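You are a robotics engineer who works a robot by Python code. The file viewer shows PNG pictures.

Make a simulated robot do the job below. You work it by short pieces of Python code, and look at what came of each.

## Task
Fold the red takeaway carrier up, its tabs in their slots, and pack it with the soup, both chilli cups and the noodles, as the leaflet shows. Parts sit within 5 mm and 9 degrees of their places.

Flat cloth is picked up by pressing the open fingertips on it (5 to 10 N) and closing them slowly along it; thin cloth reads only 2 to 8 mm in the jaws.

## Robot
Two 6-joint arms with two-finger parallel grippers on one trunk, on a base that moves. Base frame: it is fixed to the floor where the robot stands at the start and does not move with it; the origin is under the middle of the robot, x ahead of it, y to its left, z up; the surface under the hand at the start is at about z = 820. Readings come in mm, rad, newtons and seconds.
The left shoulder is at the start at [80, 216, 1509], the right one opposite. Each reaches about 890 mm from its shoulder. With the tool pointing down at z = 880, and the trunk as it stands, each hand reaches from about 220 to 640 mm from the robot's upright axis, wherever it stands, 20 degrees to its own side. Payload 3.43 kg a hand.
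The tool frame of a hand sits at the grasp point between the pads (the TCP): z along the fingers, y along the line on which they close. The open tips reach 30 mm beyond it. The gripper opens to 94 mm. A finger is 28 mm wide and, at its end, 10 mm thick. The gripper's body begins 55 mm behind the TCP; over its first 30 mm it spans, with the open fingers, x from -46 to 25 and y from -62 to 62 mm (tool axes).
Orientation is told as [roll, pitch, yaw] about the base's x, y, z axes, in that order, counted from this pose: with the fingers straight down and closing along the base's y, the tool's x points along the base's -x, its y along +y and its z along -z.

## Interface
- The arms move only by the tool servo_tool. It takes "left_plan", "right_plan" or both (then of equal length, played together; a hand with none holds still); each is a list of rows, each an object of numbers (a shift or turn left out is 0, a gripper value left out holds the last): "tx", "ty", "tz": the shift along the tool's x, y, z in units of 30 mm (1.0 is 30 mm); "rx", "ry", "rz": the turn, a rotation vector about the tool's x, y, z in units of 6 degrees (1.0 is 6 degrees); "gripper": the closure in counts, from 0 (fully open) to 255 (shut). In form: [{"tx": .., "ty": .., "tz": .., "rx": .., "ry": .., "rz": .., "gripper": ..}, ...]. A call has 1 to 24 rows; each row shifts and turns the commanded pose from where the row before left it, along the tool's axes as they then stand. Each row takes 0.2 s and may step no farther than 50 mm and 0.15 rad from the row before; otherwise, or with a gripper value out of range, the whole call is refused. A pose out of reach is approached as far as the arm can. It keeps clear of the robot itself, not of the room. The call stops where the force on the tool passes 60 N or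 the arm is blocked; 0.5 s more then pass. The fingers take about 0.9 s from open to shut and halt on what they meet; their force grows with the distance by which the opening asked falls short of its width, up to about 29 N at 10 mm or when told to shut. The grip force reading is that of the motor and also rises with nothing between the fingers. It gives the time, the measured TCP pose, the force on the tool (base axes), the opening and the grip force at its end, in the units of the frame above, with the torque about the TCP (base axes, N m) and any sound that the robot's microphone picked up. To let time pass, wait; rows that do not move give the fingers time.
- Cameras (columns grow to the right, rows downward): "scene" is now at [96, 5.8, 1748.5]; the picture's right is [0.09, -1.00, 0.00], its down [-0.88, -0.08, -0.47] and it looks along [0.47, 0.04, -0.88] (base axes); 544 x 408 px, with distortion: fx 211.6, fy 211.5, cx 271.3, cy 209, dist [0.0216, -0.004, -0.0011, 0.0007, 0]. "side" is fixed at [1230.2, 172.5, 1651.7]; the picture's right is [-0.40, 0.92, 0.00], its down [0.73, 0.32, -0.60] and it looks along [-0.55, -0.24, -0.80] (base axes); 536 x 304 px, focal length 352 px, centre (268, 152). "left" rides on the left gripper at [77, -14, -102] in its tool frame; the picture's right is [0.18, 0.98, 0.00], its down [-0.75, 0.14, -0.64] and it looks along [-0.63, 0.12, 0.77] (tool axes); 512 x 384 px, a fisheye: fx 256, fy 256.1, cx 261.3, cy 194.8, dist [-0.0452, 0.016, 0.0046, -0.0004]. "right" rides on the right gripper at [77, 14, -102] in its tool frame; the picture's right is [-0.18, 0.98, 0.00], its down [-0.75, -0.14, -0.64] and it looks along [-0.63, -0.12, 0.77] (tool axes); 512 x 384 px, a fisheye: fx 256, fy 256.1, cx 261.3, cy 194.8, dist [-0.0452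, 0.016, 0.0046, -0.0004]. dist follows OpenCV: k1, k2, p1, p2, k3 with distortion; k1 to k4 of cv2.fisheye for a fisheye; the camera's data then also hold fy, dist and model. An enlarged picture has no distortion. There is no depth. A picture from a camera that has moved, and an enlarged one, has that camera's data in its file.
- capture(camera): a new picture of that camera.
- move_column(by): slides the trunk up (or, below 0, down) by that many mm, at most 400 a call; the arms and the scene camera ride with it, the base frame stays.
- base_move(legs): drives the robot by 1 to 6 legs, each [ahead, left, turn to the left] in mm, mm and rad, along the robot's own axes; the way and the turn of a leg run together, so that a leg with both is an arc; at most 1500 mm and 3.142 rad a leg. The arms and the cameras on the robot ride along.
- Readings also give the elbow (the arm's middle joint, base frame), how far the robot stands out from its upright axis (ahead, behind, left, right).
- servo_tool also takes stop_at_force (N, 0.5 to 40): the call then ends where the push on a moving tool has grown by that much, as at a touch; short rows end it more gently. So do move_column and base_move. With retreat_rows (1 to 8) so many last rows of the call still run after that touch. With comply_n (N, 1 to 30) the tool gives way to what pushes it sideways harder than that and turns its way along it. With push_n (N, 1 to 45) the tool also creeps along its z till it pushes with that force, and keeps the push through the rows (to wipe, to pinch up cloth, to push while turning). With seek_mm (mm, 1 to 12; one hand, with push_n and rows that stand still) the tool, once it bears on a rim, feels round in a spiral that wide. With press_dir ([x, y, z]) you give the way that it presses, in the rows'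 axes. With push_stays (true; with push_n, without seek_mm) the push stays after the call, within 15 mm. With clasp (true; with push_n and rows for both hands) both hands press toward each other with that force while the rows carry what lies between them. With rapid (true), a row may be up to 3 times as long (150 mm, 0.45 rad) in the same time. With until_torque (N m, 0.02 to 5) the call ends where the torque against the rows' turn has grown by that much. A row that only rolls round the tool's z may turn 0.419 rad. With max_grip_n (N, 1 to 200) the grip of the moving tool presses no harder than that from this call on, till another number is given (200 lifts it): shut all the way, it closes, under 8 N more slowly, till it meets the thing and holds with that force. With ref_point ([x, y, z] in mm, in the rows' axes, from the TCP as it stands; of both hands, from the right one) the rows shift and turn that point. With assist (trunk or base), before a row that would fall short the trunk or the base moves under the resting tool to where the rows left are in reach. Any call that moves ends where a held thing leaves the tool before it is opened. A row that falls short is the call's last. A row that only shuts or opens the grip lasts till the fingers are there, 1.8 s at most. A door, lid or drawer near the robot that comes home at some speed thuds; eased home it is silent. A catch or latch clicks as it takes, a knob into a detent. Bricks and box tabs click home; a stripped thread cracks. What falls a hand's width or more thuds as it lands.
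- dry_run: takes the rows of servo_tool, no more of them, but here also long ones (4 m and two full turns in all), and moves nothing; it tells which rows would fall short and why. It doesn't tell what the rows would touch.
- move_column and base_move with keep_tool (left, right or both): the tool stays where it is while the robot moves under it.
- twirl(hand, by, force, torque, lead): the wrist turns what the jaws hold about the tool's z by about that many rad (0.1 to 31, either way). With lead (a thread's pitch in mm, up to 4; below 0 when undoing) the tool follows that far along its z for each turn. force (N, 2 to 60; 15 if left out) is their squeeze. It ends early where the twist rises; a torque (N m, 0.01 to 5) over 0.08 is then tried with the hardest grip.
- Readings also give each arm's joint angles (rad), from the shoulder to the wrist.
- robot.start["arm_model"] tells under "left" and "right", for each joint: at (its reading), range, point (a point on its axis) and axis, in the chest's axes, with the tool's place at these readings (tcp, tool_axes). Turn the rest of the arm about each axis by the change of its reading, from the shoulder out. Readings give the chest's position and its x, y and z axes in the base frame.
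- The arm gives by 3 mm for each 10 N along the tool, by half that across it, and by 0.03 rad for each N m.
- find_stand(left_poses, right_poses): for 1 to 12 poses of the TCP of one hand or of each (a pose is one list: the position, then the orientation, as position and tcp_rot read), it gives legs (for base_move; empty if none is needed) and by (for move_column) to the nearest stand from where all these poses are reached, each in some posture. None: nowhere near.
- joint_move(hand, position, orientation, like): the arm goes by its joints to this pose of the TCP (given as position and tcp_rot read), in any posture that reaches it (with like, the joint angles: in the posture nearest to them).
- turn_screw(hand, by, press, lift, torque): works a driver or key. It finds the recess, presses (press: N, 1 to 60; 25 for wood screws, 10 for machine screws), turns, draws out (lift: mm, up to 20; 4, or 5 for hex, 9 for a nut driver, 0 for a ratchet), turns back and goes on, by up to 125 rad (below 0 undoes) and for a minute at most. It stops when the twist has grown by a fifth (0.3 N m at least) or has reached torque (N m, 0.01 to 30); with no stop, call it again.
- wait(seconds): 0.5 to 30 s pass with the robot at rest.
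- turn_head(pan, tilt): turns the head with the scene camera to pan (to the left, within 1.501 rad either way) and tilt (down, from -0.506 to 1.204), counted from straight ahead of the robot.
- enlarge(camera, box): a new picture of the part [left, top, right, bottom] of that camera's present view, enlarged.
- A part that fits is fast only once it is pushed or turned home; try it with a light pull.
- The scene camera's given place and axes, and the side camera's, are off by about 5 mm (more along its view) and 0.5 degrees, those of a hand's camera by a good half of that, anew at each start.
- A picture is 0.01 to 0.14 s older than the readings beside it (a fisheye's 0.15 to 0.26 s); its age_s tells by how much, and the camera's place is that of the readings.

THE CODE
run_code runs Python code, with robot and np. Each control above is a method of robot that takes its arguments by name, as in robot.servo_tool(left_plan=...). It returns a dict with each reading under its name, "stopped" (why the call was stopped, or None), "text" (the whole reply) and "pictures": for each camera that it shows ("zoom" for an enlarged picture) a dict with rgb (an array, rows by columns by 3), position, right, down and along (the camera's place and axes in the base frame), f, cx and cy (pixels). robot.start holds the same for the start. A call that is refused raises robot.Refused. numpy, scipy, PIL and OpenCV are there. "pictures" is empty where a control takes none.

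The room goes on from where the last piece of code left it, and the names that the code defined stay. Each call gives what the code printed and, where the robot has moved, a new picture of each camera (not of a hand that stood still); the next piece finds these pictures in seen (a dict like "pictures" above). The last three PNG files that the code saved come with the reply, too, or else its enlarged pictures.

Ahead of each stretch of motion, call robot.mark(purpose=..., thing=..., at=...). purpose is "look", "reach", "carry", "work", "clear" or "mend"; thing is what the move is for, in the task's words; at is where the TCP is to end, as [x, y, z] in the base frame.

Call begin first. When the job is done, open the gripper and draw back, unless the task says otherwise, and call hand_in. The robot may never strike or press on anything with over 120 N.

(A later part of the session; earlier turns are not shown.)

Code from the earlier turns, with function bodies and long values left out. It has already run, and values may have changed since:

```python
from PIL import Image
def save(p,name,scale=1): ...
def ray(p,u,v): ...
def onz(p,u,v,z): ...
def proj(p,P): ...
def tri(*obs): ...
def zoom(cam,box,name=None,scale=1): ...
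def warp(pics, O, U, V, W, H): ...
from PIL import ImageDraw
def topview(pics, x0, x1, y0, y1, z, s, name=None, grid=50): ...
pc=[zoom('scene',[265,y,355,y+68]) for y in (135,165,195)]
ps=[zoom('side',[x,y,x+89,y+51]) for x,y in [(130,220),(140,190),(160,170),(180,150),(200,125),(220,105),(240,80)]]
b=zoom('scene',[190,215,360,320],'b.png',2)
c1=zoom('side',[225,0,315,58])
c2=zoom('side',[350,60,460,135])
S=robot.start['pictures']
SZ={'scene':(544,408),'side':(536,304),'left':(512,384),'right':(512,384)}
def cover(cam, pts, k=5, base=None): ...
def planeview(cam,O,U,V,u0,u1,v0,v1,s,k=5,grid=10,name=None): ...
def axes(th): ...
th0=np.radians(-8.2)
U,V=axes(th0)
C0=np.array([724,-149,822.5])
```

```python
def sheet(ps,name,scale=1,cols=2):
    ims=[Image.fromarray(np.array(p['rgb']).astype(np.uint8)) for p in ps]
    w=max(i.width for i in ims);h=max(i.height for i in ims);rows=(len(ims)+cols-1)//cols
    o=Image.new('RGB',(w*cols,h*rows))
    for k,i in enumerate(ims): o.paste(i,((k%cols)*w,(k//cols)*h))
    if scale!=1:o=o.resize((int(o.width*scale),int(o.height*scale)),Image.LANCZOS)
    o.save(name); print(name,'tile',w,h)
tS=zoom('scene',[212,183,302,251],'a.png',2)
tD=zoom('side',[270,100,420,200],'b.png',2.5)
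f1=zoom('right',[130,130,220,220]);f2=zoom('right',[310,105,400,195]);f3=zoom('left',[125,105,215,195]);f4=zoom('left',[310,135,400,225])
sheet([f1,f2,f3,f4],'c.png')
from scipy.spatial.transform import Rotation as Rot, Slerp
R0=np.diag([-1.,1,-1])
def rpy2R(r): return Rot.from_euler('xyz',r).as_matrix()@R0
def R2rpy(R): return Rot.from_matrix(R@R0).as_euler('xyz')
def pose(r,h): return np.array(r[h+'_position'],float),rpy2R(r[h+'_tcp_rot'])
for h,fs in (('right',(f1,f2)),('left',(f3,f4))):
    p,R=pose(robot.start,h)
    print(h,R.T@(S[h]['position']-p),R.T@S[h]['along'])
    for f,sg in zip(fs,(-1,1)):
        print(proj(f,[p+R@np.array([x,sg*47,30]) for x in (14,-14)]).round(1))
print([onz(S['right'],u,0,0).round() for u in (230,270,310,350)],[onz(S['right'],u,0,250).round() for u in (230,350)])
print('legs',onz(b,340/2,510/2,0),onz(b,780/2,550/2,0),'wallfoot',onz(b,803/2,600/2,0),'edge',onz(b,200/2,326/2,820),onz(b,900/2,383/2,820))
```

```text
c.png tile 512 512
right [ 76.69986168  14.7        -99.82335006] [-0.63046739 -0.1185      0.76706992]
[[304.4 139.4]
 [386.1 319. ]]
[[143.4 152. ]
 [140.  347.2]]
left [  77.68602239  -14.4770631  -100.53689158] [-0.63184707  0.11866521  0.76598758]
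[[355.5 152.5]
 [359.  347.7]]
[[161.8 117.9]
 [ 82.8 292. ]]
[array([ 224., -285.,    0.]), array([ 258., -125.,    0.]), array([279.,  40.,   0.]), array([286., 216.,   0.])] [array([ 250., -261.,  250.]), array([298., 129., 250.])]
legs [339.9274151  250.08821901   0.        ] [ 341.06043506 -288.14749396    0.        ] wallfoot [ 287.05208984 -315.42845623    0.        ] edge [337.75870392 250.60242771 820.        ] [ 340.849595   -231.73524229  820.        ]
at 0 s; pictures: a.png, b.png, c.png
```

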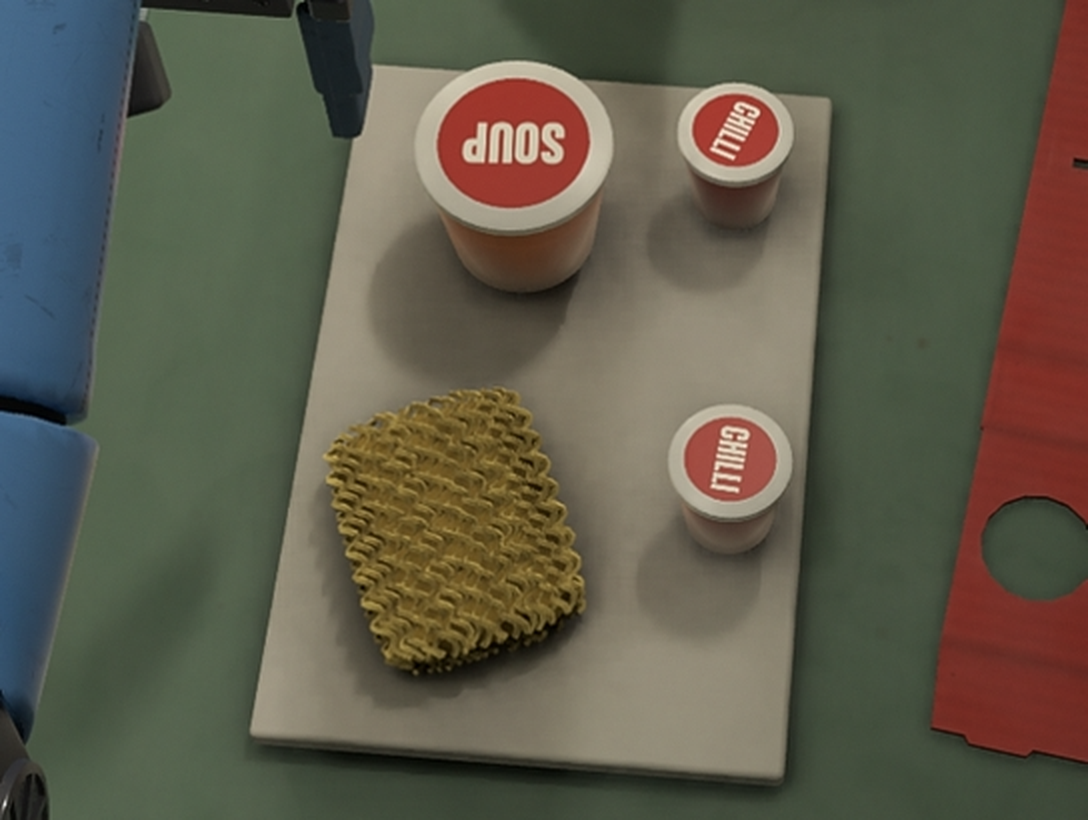

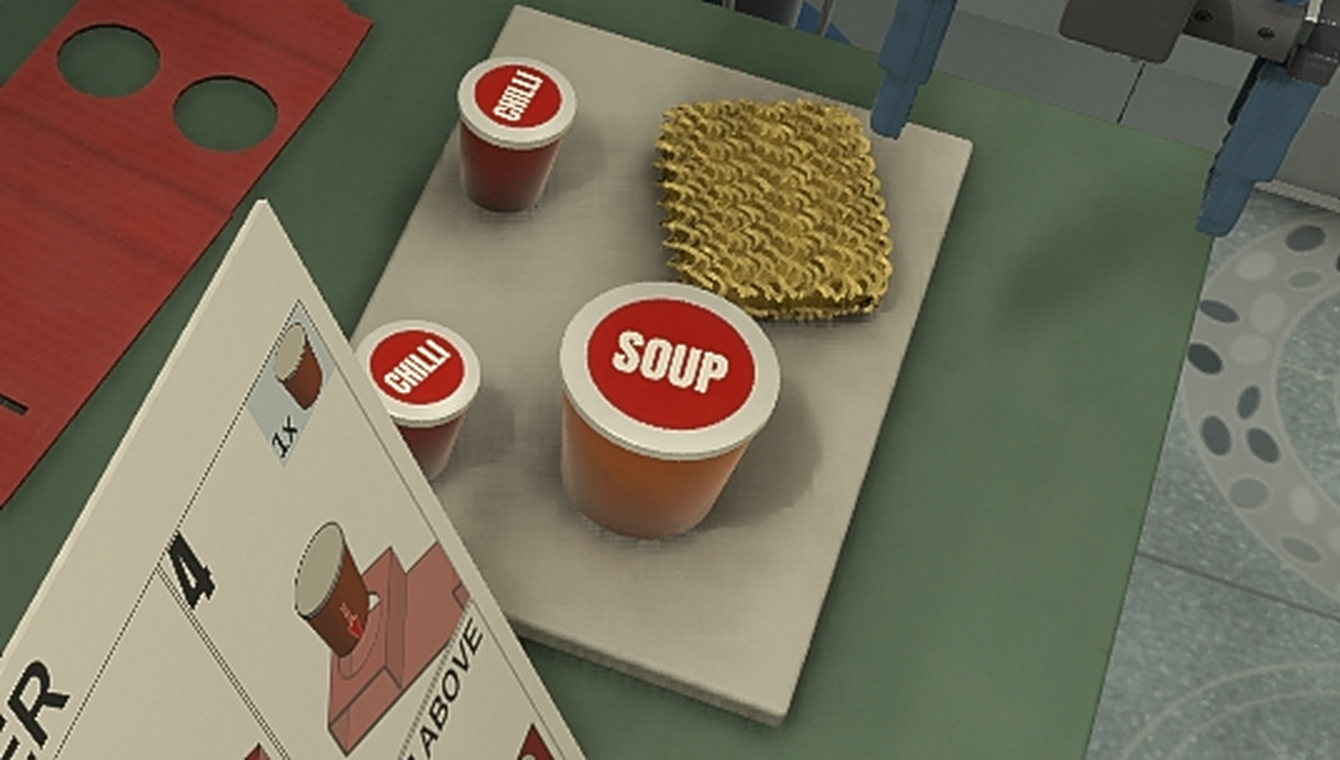

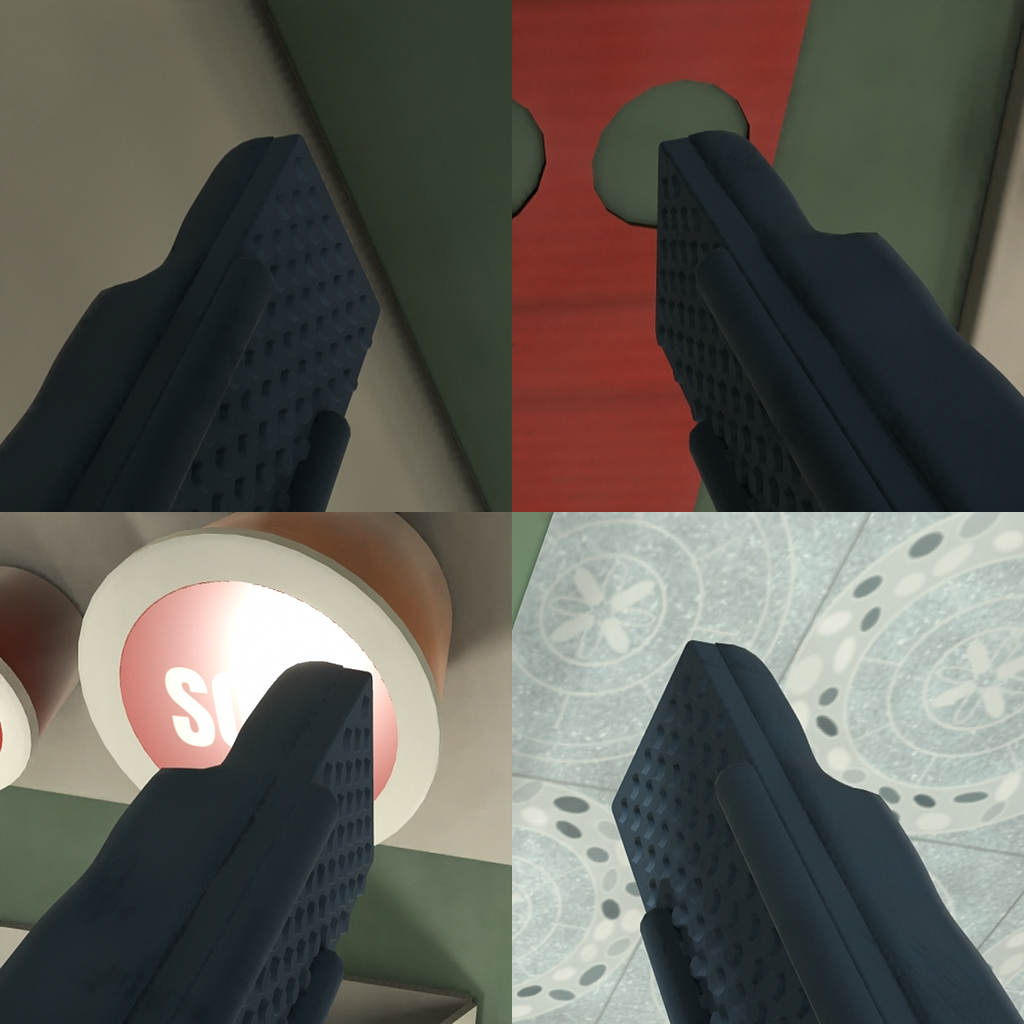

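```python
i1,_=planeview('left',C0,U,V,-270,80,-75,70,4)
i2,_=planeview('side',C0,U,V,-340,10,-75,70,4)
o=Image.new('RGB',(1400,1160));o.paste(i1,(0,0));o.paste(i2,(0,580));o.save('a.png')
lids={}
for n,a_,b_ in (('soup',(514,142),(670,363)),('cF',(735,130),(417,368)),('cN',(730,460),(518,95))):
    X,e=tri((tS,a_[0]/2,a_[1]/2),(tD,b_[0]/2.5,b_[1]/2.5));lids[n]=X;print(n,X.round(1),e)
for a_,b_ in (((783,776),(517,5)),((250,734),(972,144))): print(tri((tS,a_[0]/2,a_[1]/2),(tD,b_[0]/2.5,b_[1]/2.5)))
o=Image.new('RGB',(1600,1200))
for j,n in enumerate(lids):
    for i,c in enumerate(('scene','side','left','right')):
        im,_=planeview(c,lids[n],[1,0,0],[0,1,0],-50,50,-50,50,4);o.paste(im,(400*i,400*j))
o.save('b.png')
```

```text
soup [611.9 129.2 899.3] [1.3, 1.3]
cF [636.4  44.5 881.1] [1.4, 1.4]
cN [491.7  34.8 881.2] [0.7, 0.7]
(array([389.09740018,   6.896379  , 827.14047827]), [0.3, 0.3])
(array([388.40154776, 206.89643468, 825.2741987 ]), [0.8, 0.8])
at 0 s; pictures: a.png, b.png
```

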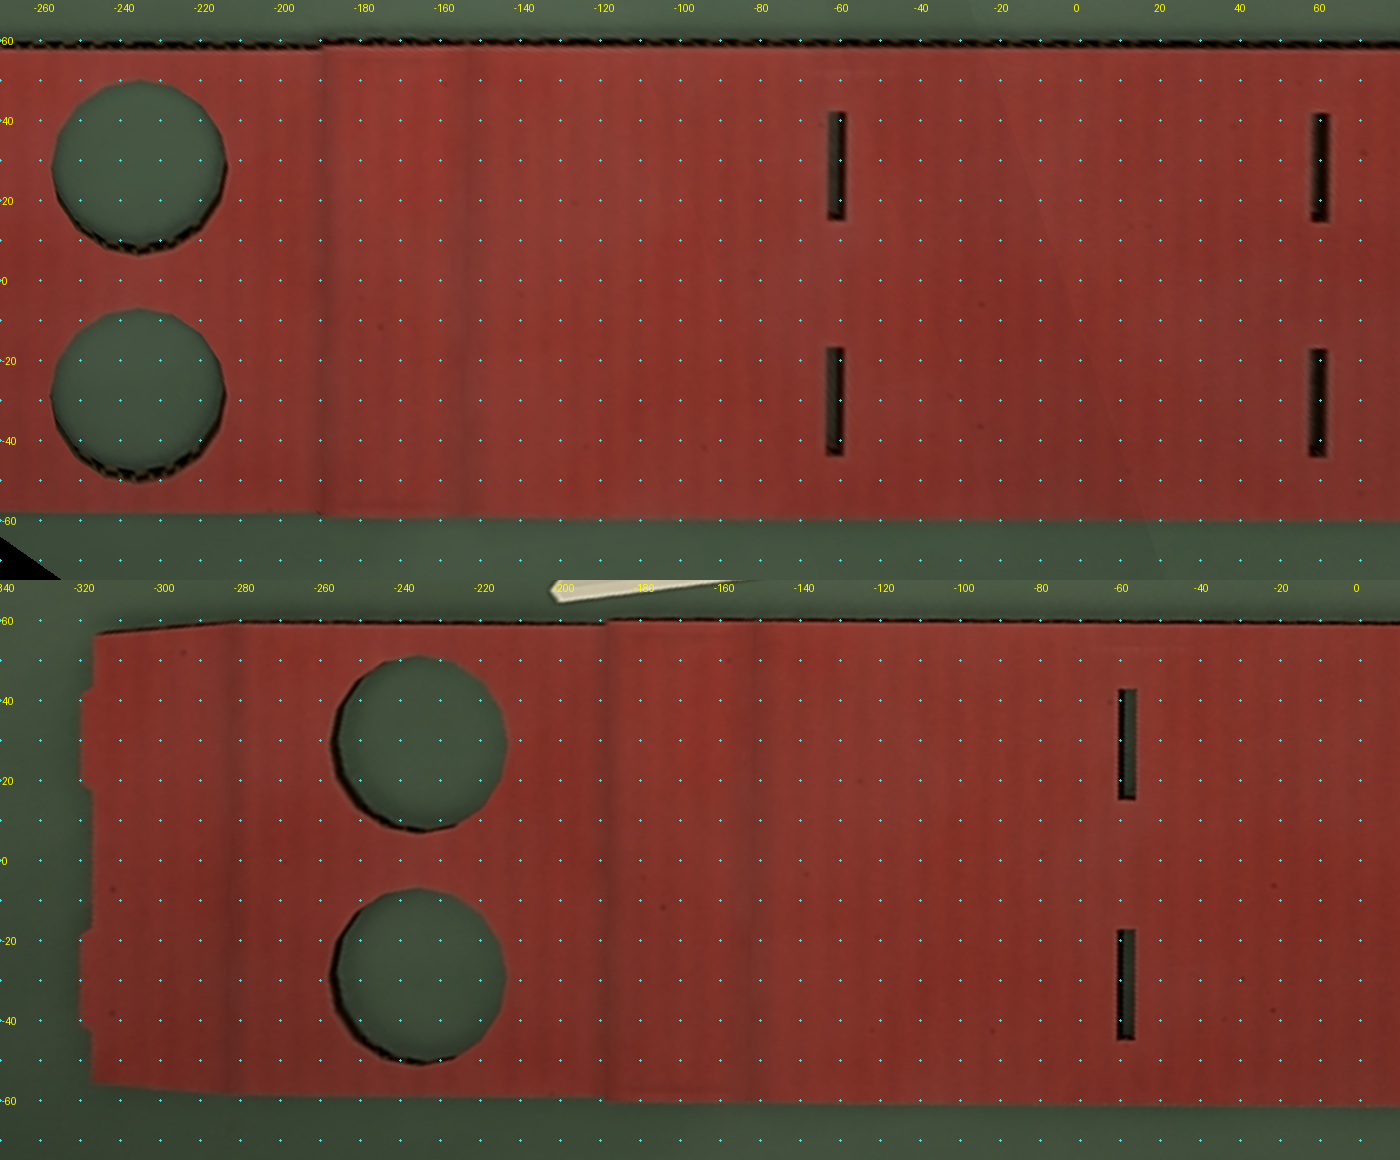

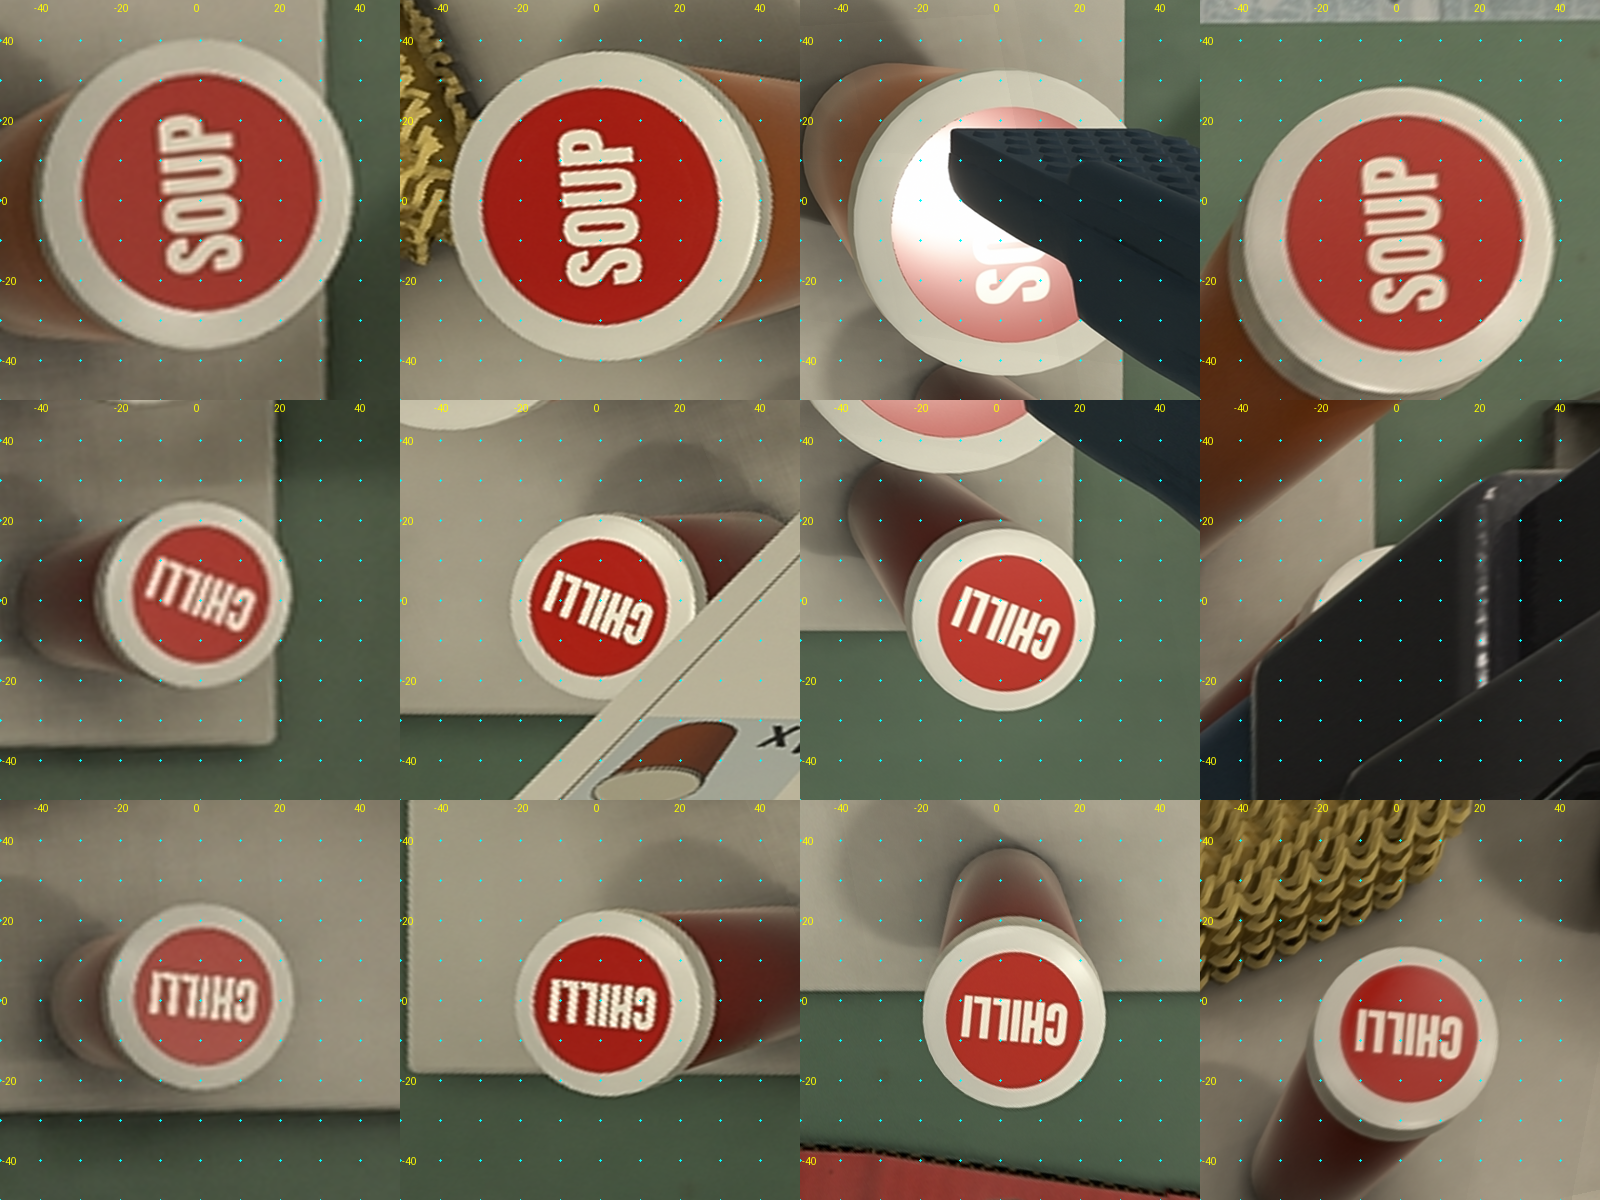

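```python
from scipy.optimize import least_squares
obsB={'right':{'nl':(-316.5,46.0),'nr':(-316.5,-64.4),'hl':(-235.7,19.7),'hr':(-235.6,-37.9),'snl':(-58.7,21.0),'snr':(-58.6,-38.8)},
'side':{'sfl':(64.6,28.3),'sfr':(64.2,-31.7),'hs':(241.5,-2.6),'fl':(323,53.3),'fr':(322.3,-58.5),'nl':(-316.5,56.5),'nr':(-317.2,-55.6),'hl':(-235.3,29.2),'hr':(-235.2,-29.0),'snl':(-58.2,29.0),'snr':(-58.5,-31.1)},
'scene':{'nl':(-320.3,56.3),'nr':(-320.3,-55.5),'hl':(-238.7,29.8),'hr':(-238.7,-28.5),'snl':(-61.4,31.2),'snr':(-61.4,-28.9),'sfl':(61.4,31.9),'sfr':(61.4,-28.3),'hs':(237.8,2.7),'fl':(319.2,58.5),'fr':(319.2,-52.8)},
'left':{'hl':(-235.2,28.3),'hr':(-235.4,-29.0),'snl':(-60.8,28.6),'snr':(-61.2,-30.3),'sfl':(60.0,28.4),'sfr':(59.7,-30.5)}}
obsL={'soup':{'scene':(.25,2),'side':(.5,-1.6),'left':(2.1,-6.1),'right':(1.4,-8.4)},'cF':{'scene':(.25,1.4),'side':(-.25,-2),'left':(1.6,-5.9)},'cN':{'scene':(.5,1),'side':(.5,-1.2),'left':(3.6,-5),'right':(2.25,-8.5)}}
obsF=[('right',f1,(14,-1),(302,134)),('right',f1,(-14,-1),(381,312)),('right',f2,(14,1),(147,142)),('right',f2,(-14,1),(144,336)),('left',f3,(14,-1),(372,160)),('left',f3,(-14,-1),(374,346)),('left',f4,(14,1),(179,128)),('left',f4,(-14,1),(99,296))]
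cams=['scene','side','left','right']
def unit(v): return v/np.linalg.norm(v)
def res(x,verbose=False):
    D={c:(x[6*i:6*i+3],Rot.from_rotvec(x[6*i+3:6*i+6]).as_matrix()) for i,c in enumerate(cams)}
    cx,cy,cz,th,e,w,hs,hv,ss,sv=x[24:34];Ls=x[34:43].reshape(3,3)
    u,v=axes(th);M={'nl':(-e,w),'nr':(-e,-w),'fl':(e,w),'fr':(e,-w),'hl':(-hs,hv),'hr':(-hs,-hv),'hs':(hs,0),'snl':(-ss,sv),'snr':(-ss,-sv),'sfl':(ss,sv),'sfr':(ss,-sv)}
    out=[]
    def add(c,d,X,sig):
        o=S[c]['position']+D[c][0];d=D[c][1]@unit(d);r=X-o;r=r-d*(r@d);out.extend(r/sig)
        if verbose:print(c,round(np.linalg.norm(r),2),end='; ')
    for c in obsB:
        for k,(a,b) in obsB[c].items(): add(c,C0+U*a+V*b-S[c]['position'],np.array([cx,cy,cz])+u*M[k][0]+v*M[k][1],.25)
    for j,n in enumerate(obsL):
        for c,(a,b) in obsL[n].items(): add(c,lids[n]+[a,b,0]-S[c]['position'],Ls[j],.25)
    for h,f,(fx,sg),uv in obsF:
        p,R=pose(robot.start,h);add(h,ray(f,*uv)[1],p+R@np.array([fx,sg*47,30])+x[43:46]*(1 if h=='left' else -1),.3)
    for i,c in enumerate(cams):
        k=1 if i<2 else .55
        out.extend(x[6*i:6*i+3]/(4*k));out.extend(x[6*i+3:6*i+6]/(0.007*k))
    out.extend(x[43:46]/.5)
    return np.array(out)
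x0=np.r_[np.zeros(24),724,-149,822.5,th0,319.5,56,238,29,61,30,np.array(list(lids.values())).ravel(),0,0,0]
sol=least_squares(res,x0,x_scale=np.r_[[1,1,1,.002,.002,.002]*4,1,1,1,.003,np.ones(18)]);x=sol.x;res(x,True);print()
sd=np.sqrt(np.diag(np.linalg.inv(sol.jac.T@sol.jac)))
np.set_printoptions(suppress=True,precision=3,linewidth=150)
print(x[:24].reshape(4,6));print(x[24:34],np.degrees(x[27]));print(sd[24:34]);print(x[34:43].reshape(3,3),x[43:])
def camR(p): return np.stack([p['right'],p['down'],p['along']],1)
COR={c:(camR(S[c]).T@x[6*i:6*i+3],camR(S[c]).T@x[6*i+3:6*i+6]) for i,c in enumerate(cams)}
xb=x.copy()
```

```text
right 0.17; right 0.12; right 0.15; right 0.1; right 0.11; right 0.13; side 0.15; side 0.18; side 0.2; side 0.36; side 0.14; side 0.33; side 0.19; side 0.16; side 0.27; side 0.07; side 0.17; scene 0.07; scene 0.22; scene 0.07; scene 0.05; scene 0.26; scene 0.17; scene 0.13; scene 0.12; scene 0.25; scene 0.2; scene 0.19; left 0.11; left 0.02; left 0.09; left 0.08; left 0.05; left 0.12; scene 0.14; side 0.01; left 0.11; right 0.06; scene 0.02; side 0.06; left 0.06; scene 0.21; side 0.09; left 0.21; right 0.05; right 0.4; right 0.37; right 0.22; right 0.39; left 0.46; left 0.62; left 0.47; left 0.33; 
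[[ 2.048 -3.255 -5.334 -0.005 -0.003 -0.006]
 [ 2.185 -4.364 -0.708 -0.001 -0.001  0.003]
 [-0.259 -1.385 -0.048 -0.004 -0.001  0.002]
 [ 2.172 -0.756 -0.429  0.002  0.005 -0.002]]
[ 728.648 -158.828  818.346   -0.145  320.943   55.999  239.279   29.198   61.62    30.128] -8.32178232677477
[0.89  0.614 0.942 0.001 0.735 0.148 0.553 0.115 0.168 0.097]
[[615.144 120.416 898.061]
 [639.349  35.393 880.227]
 [495.546  26.108 880.087]] [-0.013  0.319  0.258]
at 0 s; pictures: none, as the robot has not moved
```

```python
def fix(p,c):
    if p.get('fixed'): return p
    q=dict(p);Rc=camR(p);q['position']=np.array(p['position'])+Rc@COR[c][0]
    D=Rot.from_rotvec(Rc@COR[c][1]).as_matrix()
    for k in('right','down','along'):q[k]=D@np.array(p[k])
    q['fixed']=True;return q
def zoom(cam,box,name=None,scale=1):
    p=fix(robot.enlarge(camera=cam,box=[int(b) for b in box])['pictures']['zoom'],cam)
    if name: save(p,name,scale)
    return p
def cap(c): return fix(robot.capture(camera=c)['pictures'][c],c)
AM=robot.start['arm_model'];JI=[0,1,3,4,5,6]
def rodr(a,t):
    a=np.array(a,float);a=a/np.linalg.norm(a);K=np.array([[0,-a[2],a[1]],[a[2],0,-a[0]],[-a[1],a[0],0]])
    return np.eye(3)+np.sin(t)*K+(1-np.cos(t))*K@K
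def fk(h,q,chest):
    m=AM[h];R=np.eye(3);t=np.zeros(3);pts=[]
    for i in range(7):
        pt=np.array(m['point'][i]);pts.append(R@pt+t+chest)
        if i==2: continue
        Ri=rodr(m['axis'][i],q[i]-m['at'][i]);t=t+R@(pt-Ri@pt);R=R@Ri
    return R@np.array(m['tcp'])+t+chest,R@np.array(m['tool_axes']).T,pts
def ik(h,p,R,cz,q0=None,cxy=(0,0)):
    m=AM[h];chest=np.array([cxy[0],cxy[1],cz]);q0=np.array(m['at'] if q0 is None else q0,float)
    lo=np.array(m['range'])[JI,0];hi=np.array(m['range'])[JI,1]
    def f(x):
        q=np.zeros(7);q[JI]=x;a,b,_=fk(h,q,chest)
        return np.r_[a-p,200*Rot.from_matrix(b@R.T).as_rotvec()]
    s=least_squares(f,np.clip(q0[JI],lo+1e-3,hi-1e-3),bounds=(lo,hi),max_nfev=60)
    q=np.zeros(7);q[JI]=s.x
    return q,np.linalg.norm(s.fun),fk(h,q,chest)[2]
def show(h,p,R,cz,tag='',q0=None):
    q,e,pts=ik(h,p,R,cz,q0);print(tag,h,cz,'err %.1f'%e,'q',q[JI].round(2),'elb',pts[3].round(),'wr',pts[5].round());return q
def Rz(d): return rodr([0,0,1],np.radians(d))
def Ry(d): return rodr([0,1,0],np.radians(d))
def Rx(d): return rodr([1,0,0],np.radians(d))
B={'c':np.array([728.6,-158.8,816.0]),'th':-8.32}   # c: middle of the blank at table level
def W(s,v,z): return B['c']+Rz(B['th'])@np.array([s,v,z],float)
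def toB(p): return Rz(B['th']).T@(np.array(p)-B['c'])
def RR(pitch): return Rz(B['th'])@Ry(-pitch)@Rz(90)@R0   # right hand: closes along the blank, camera to the right; pitch>0 points away
print(RR(0).round(2),RR(30).round(2))
def RL(az,tilt): return Rz(az)@Ry(-tilt)@R0
for cz in (1300,1340,1380):
    for az,t in ((-45,30),(-50,35),(-35,35)):
        R=RL(az,t);show('left',W(-10,30,10)-30*R[:,2],R,cz,f'hold {az} {t}')
    show('right',W(-285,-30,33),RR(3),cz,'curl near')
    show('right',W(-100,-30,160),RR(3),cz,'raised near')
    show('right',W(-170,-30,120),RR(90),cz,'G3 near start')
    show('right',W(-75,-30,40),RR(0),cz,'G3 near end')
    show('right',W(285-300,-30,33),RR(-3),cz,'curl far')
    show('right',W(100-300,-30,160),RR(-3),cz,'raised far')
    show('right',W(70-300,0,40),RR(0),cz,'G3 far end')
```

```text
[[-0.14 -0.99  0.  ]
 [-0.99  0.14  0.  ]
 [ 0.    0.   -1.  ]] [[-0.14 -0.86  0.49]
 [-0.99  0.13 -0.07]
 [-0.   -0.5  -0.87]]
hold -45 30 left 1300 err 0.0 q [-0.43  0.9   0.55  0.21 -0.97 -0.43] elb [ 358.   86. 1104.] wr [ 640.  -45. 1030.]
hold -50 35 left 1300 err 0.0 q [-0.41  0.83  0.64  0.32 -0.95 -0.58] elb [ 349.   99. 1084.] wr [ 636.  -24. 1019.]
hold -35 35 left 1300 err 0.0 q [-0.46  0.77  0.76  0.11 -0.93 -0.18] elb [ 330.   91. 1067.] wr [ 613.  -50. 1019.]
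curl near right 1300 err 0.0 q [-0.2   0.06  1.98 -0.02 -2.   -1.24] elb [ 138. -204.  941.] wr [ 432. -146. 1054.]
raised near right 1300 err 22.0 q [-0.08  0.63  1.5  -0.01 -2.01 -1.35] elb [ 322. -196. 1029.] wr [ 610. -173. 1168.]
G3 near start right 1300 err 0.0 q [-0.29 -0.2   1.88 -1.34 -0.45 -0.26] elb [  47. -225.  937.] wr [ 353. -134.  936.]
G3 near end right 1300 err 0.0 q [-0.07  0.66  1.1   0.   -1.76 -1.36] elb [ 332. -199. 1038.] wr [ 650. -178. 1061.]
curl far right 1300 err 1.8 q [-0.04  1.1   0.22  0.01 -1.36 -1.38] elb [ 419. -201. 1169.] wr [ 717. -188. 1054.]
raised far right 1300 err 71.5 q [-0.12  0.31  1.93  0.02 -2.01 -1.29] elb [ 226. -198.  967.] wr [ 495. -167. 1137.]
G3 far end right 1300 err 0.8 q [-0.21  0.25  1.76  0.   -2.01 -1.21] elb [ 204. -189.  959.] wr [ 500. -126. 1061.]
hold -45 30 left 1340 err 6.4 q [-0.44  1.    0.22  0.26 -0.72 -0.5 ] elb [ 374.   78. 1175.] wr [ 633.  -42. 1031.]
hold -50 35 left 1340 err 2.0 q [-0.41  0.98  0.22  0.42 -0.68 -0.72] elb [ 375.   88. 1169.] wr [ 634.  -24. 1019.]
hold -35 35 left 1340 err 0.0 q [-0.46  0.84  0.51  0.13 -0.74 -0.21] elb [ 343.   84. 1126.] wr [ 613.  -50. 1019.]
curl near right 1340 err 0.0 q [-0.2   0.03  1.89 -0.02 -1.87 -1.24] elb [ 127. -206.  979.] wr [ 432. -146. 1054.]
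raised near right 1340 err 0.0 q [-0.08  0.61  1.44 -0.01 -2.01 -1.35] elb [ 318. -196. 1065.] wr [ 615. -172. 1181.]
G3 near start right 1340 err 0.0 q [-0.29 -0.19  1.75 -1.6  -0.43  0.03] elb [  49. -225.  977.] wr [ 353. -134.  936.]
G3 near end right 1340 err 0.0 q [-0.07  0.66  0.97  0.   -1.64 -1.36] elb [ 331. -199. 1077.] wr [ 650. -178. 1061.]
curl far right 1340 err 13.0 q [-0.04  1.04  0.22  0.01 -1.27 -1.38] elb [ 411. -201. 1190.] wr [ 702. -189. 1058.]
raised far right 1340 err 49.9 q [-0.12  0.31  1.84  0.02 -2.01 -1.3 ] elb [ 225. -198. 1007.] wr [ 508. -165. 1151.]
G3 far end right 1340 err 0.0 q [-0.21  0.23  1.67  0.   -1.89 -1.21] elb [ 195. -191.  995.] wr [ 501. -125. 1061.]
hold -45 30 left 1380 err 23.3 q [-0.44  0.94  0.22  0.27 -0.63 -0.51] elb [ 364.   82. 1196.] wr [ 614.  -36. 1035.]
hold -50 35 left 1380 err 19.7 q [-0.41  0.92  0.22  0.44 -0.59 -0.75] elb [ 365.   91. 1191.] wr [ 615.  -19. 1024.]
hold -35 35 left 1380 err 11.9 q [-0.46  0.92  0.22  0.16 -0.51 -0.26] elb [ 357.   77. 1189.] wr [ 601.  -45. 1022.]
curl near right 1380 err 0.0 q [-0.2   0.01  1.79 -0.02 -1.75 -1.23] elb [ 120. -208. 1018.] wr [ 432. -146. 1054.]
raised near right 1380 err 0.0 q [-0.08  0.58  1.38 -0.01 -1.9  -1.35] elb [ 307. -197. 1096.] wr [ 615. -172. 1181.]
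G3 near start right 1380 err 0.0 q [-0.29 -0.17  1.6  -1.86 -0.45  0.32] elb [  57. -222. 1017.] wr [ 353. -134.  936.]
G3 near end right 1380 err 0.0 q [-0.07  0.68  0.81  0.   -1.49 -1.36] elb [ 337. -198. 1123.] wr [ 650. -178. 1061.]
curl far right 1380 err 25.9 q [-0.04  0.99  0.22  0.01 -1.17 -1.39] elb [ 402. -202. 1211.] wr [ 685. -189. 1063.]
raised far right 1380 err 27.4 q [-0.12  0.32  1.75  0.02 -2.01 -1.3 ] elb [ 227. -198. 1047.] wr [ 522. -163. 1165.]
G3 far end right 1380 err 0.0 q [-0.21  0.21  1.56  0.   -1.77 -1.21] elb [ 189. -192. 1034.] wr [ 501. -125. 1061.]
at 0 s; pictures: none, as the robot has not moved
```

```python
from scipy.interpolate import PchipInterpolator
last=robot.start
def G(gap): return float(np.clip(round(255*(1-gap/94)),0,255))
def rows(p,R,wps):
    out=[]
    for w in wps:
        t=R.T@(w[0]-p)/30;r=np.degrees(Rot.from_matrix(R.T@w[1]).as_rotvec())/6
        d=dict(zip(('tx','ty','tz','rx','ry','rz'),map(float,np.r_[t,r])))
        if len(w)>2 and w[2] is not None:d['gripper']=w[2]
        out.append(d);p,R=w[0],w[1]
    return out
def path(p,R,keys,n=None,step=40,rstep=.125,grip=None,ease=.6):
    P=[p]+[np.array(k[0],float) for k in keys];Rs=[R]+[k[1] for k in keys]
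    c=np.cumsum([0]+[max(np.linalg.norm(P[i+1]-P[i])/step,Rot.from_matrix(Rs[i].T@Rs[i+1]).magnitude()/rstep,1e-3) for i in range(len(keys))])
    f=PchipInterpolator(c,P);sl=Slerp(c,Rot.from_matrix(Rs))
    n=n or int(np.ceil(c[-1]+2*(1-ease)))
    w=np.ones(n)
    if n>2:w[0]=w[-1]=ease
    ts=np.minimum(np.cumsum(w)/w.sum()*c[-1],c[-1])
    return [(f(t),sl(t).as_matrix(),grip) for t in ts]
def brief(r):
    print('t',r['time'],'stopped:',r['stopped'],'chest z',r['chest position'][2],[l for l in r['text'].split('\n') if not l.startswith(('left_','right_','time','trunk t','robot x','stands','chest','head')) and l.strip()])
    for h in('left','right'):
        print(' ',h,np.round(r[h+'_position'],1),'B',toB(r[h+'_position']).round(1),'rot',np.degrees(r[h+'_tcp_rot']).round(1),'F',r[h+'_ft_force'],'T',r[h+'_wrist_torque'],'gap',r[h+'_finger_gap'],r[h+'_gripper_force'],'elb',np.round(r[h+'_elbow']))
def run(left=None,right=None,dry=False,quiet=False,**kw):
    global last
    pl={h+'_plan':rows(*pose(last,h),w) for h,w in(('left',left),('right',right)) if w is not None}
    if dry: print(robot.dry_run(**pl)['text']);return
    n=len(list(pl.values())[0])
    for i in range(0,n,24):
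        last=robot.servo_tool(**{k:v[i:i+24] for k,v in pl.items()},**kw)
        if last['stopped']:break
    if not quiet:brief(last)
    return last
def check(h,wps,cz=None,every=3):
    q=np.array(last[h+'_joint angles']);cz=cz or last['chest position'][2]
    for i,w in enumerate(wps):
        q,e,pts=ik(h,w[0],w[1],cz,q)
        if i%every==0 or i==len(wps)-1 or e>.5:print(i,'err %.1f'%e,q[JI].round(2),'elb',pts[3].round(),'wr',pts[5].round(),'tcp',w[0].round())
    return q
def RL(az,tilt): return Rz(az)@Ry(-tilt)@Rz(180)@R0
RLh=RL(-70,37);tipL=W(0,34,3+8.4)+[-82,0,0];pLh=tipL-30*RLh[:,2]
wl=path(*pose(last,'left'),[(pLh+[0,0,125+40],RLh)]);n=len(wl)
wr=path(*pose(last,'right'),[(W(-288,-29.2,30+125+35),RR(0))],n=n,grip=G(78))
print(n);check('left',wl);check('right',wr);run(wl,wr,dry=True)
show('left',pLh,RLh,1384)
a=zoom('scene',[205,165,255,215]);b_=zoom('scene',[305,200,355,250]);sheet([a,b_],'a.png',1.3)
```

```text
17
0 err 0.0 [-0.01  0.39  1.44  0.02 -1.85  0.09] elb [ 253.  213. 1188.] wr [ 569.  209. 1236.] tcp [ 566.  204. 1031.]
3 err 0.0 [-0.08  0.47  1.3   0.16 -1.82  0.53] elb [ 277.  200. 1203.] wr [ 595.  175. 1231.] tcp [ 581.  144. 1028.]
6 err 0.0 [-0.14  0.53  1.17  0.3  -1.73  0.94] elb [ 294.  186. 1216.] wr [ 610.  143. 1221.] tcp [ 596.   84. 1026.]
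9 err 0.0 [-0.2   0.57  1.06  0.42 -1.58  1.32] elb [ 303.  171. 1225.] wr [ 617.  108. 1209.] tcp [ 612.   24. 1023.]
12 err 0.0 [-0.27  0.61  0.97  0.5  -1.38  1.69] elb [ 308.  152. 1232.] wr [ 614.   68. 1196.] tcp [ 627.  -36. 1020.]
15 err 0.0 [-0.36  0.64  0.86  0.53 -1.14  2.07] elb [ 311.  129. 1241.] wr [ 605.   19. 1183.] tcp [ 642.  -96. 1017.]
16 err 0.0 [-0.38  0.65  0.83  0.53 -1.09  2.14] elb [ 312.  123. 1244.] wr [ 603.    8. 1180.] tcp [ 645. -108. 1016.]
0 err 0.0 [-0.08 -0.01  1.98  0.   -1.97  0.02] elb [ 114. -213. 1146.] wr [ 420. -190. 1236.] tcp [ 420. -190. 1031.]
3 err 0.0 [-0.1   0.    1.95  0.   -1.96 -0.22] elb [ 117. -212. 1146.] wr [ 423. -181. 1231.] tcp [ 423. -181. 1026.]
6 err 0.0 [-0.12  0.01  1.93 -0.   -1.94 -0.46] elb [ 120. -211. 1147.] wr [ 427. -173. 1226.] tcp [ 427. -173. 1021.]
9 err 0.0 [-0.14  0.02  1.9  -0.   -1.92 -0.7 ] elb [ 123. -209. 1147.] wr [ 431. -164. 1222.] tcp [ 431. -165. 1017.]
12 err 0.0 [-0.17  0.03  1.87 -0.   -1.9  -0.94] elb [ 127. -208. 1148.] wr [ 435. -156. 1217.] tcp [ 435. -156. 1012.]
15 err 0.0 [-0.19  0.04  1.85  0.   -1.89 -1.19] elb [ 131. -206. 1148.] wr [ 439. -148. 1212.] tcp [ 439. -148. 1007.]
16 err 0.0 [-0.19  0.04  1.84  0.   -1.88 -1.23] elb [ 132. -206. 1148.] wr [ 439. -146. 1211.] tcp [ 439. -146. 1006.]
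every row is in reach
 left 1384 err 0.0 q [-0.38  0.72  0.57  0.6  -0.92  2.02] elb [ 329.  117. 1137.] wr [ 603.    8. 1015.]
a.png tile 544 410
at 0 s; pictures: scene, side, a.png
```

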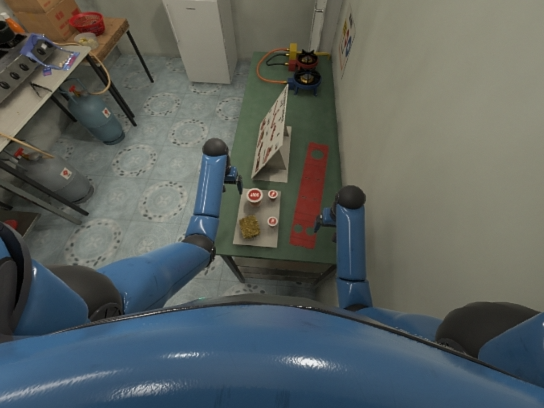

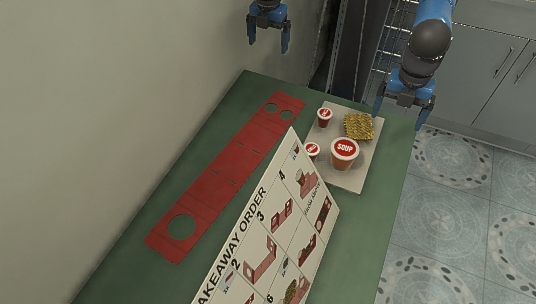

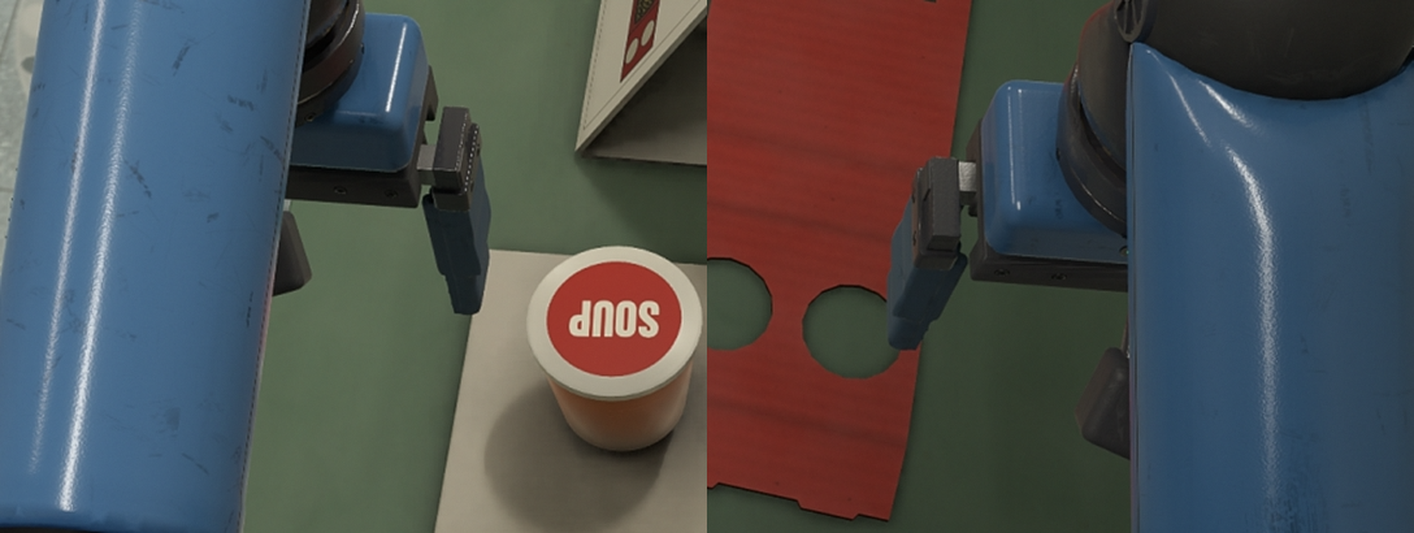

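```python
wl=[(w[0],w[1],G(20)) for w in wl]
robot.mark(purpose='reach',thing='red takeaway carrier',at=W(-288,-29.2,30).round().tolist())
run(wl,wr)
last=robot.move_column(by=-125);brief(last)
print(wl[-1][0]-[0,0,125],wr[-1][0]-[0,0,125])
U,V=axes(np.radians(B['th']))
planeview('right',W(0,0,2.4),U,V,-350,-40,-70,70,5,k=3,name='a.png')
planeview('left',W(0,0,2.4),U,V,-220,90,-70,70,5,k=3,name='b.png')
```

```text
t 3.9 stopped: None chest z 1508.6 ["left joints allow a turn about the tool's z of: [5.061, -0.873]", "right joints allow a turn about the tool's z of: [4.189, -1.745]"]
  left [ 647.3 -108.8 1017.9] B [-87.7  37.7 201.9] rot [  0.3  36.9 110.1] F [0.1, 0.1, 0.6] T [0.0, 0.04, 0.02] gap 20.0 0.1 elb [ 313.  124. 1243.]
  right [ 440.  -145.6 1005. ] B [-287.5  -28.7  189. ] rot [ 0.2  0.  81.8] F [-0.2, 1.0, 0.1] T [0.03, -0.01, 0.0] gap 78.0 0.0 elb [ 130. -204. 1147.]
t 6.0 stopped: None chest z 1383.4 []
  left [ 646.  -107.7  894.2] B [-89.1  38.6  78.2] rot [  0.1  37.  110. ] F [0.0, 0.1, 0.8] T [0.04, 0.04, 0.0] gap 20.0 0.1 elb [ 313.  122. 1118.]
  right [ 440.1 -143.8  881.2] B [-287.6  -26.9   65.2] rot [ 0.   0.  81.5] F [-0.2, 0.1, 0.2] T [0.0, -0.01, 0.0] gap 78.0 0.1 elb [ 133. -206. 1026.]
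[ 645.345 -108.192  891.359] [ 439.406 -146.019  881.   ]
at 6 s; pictures: scene, right, left, side, a.png, b.png
```

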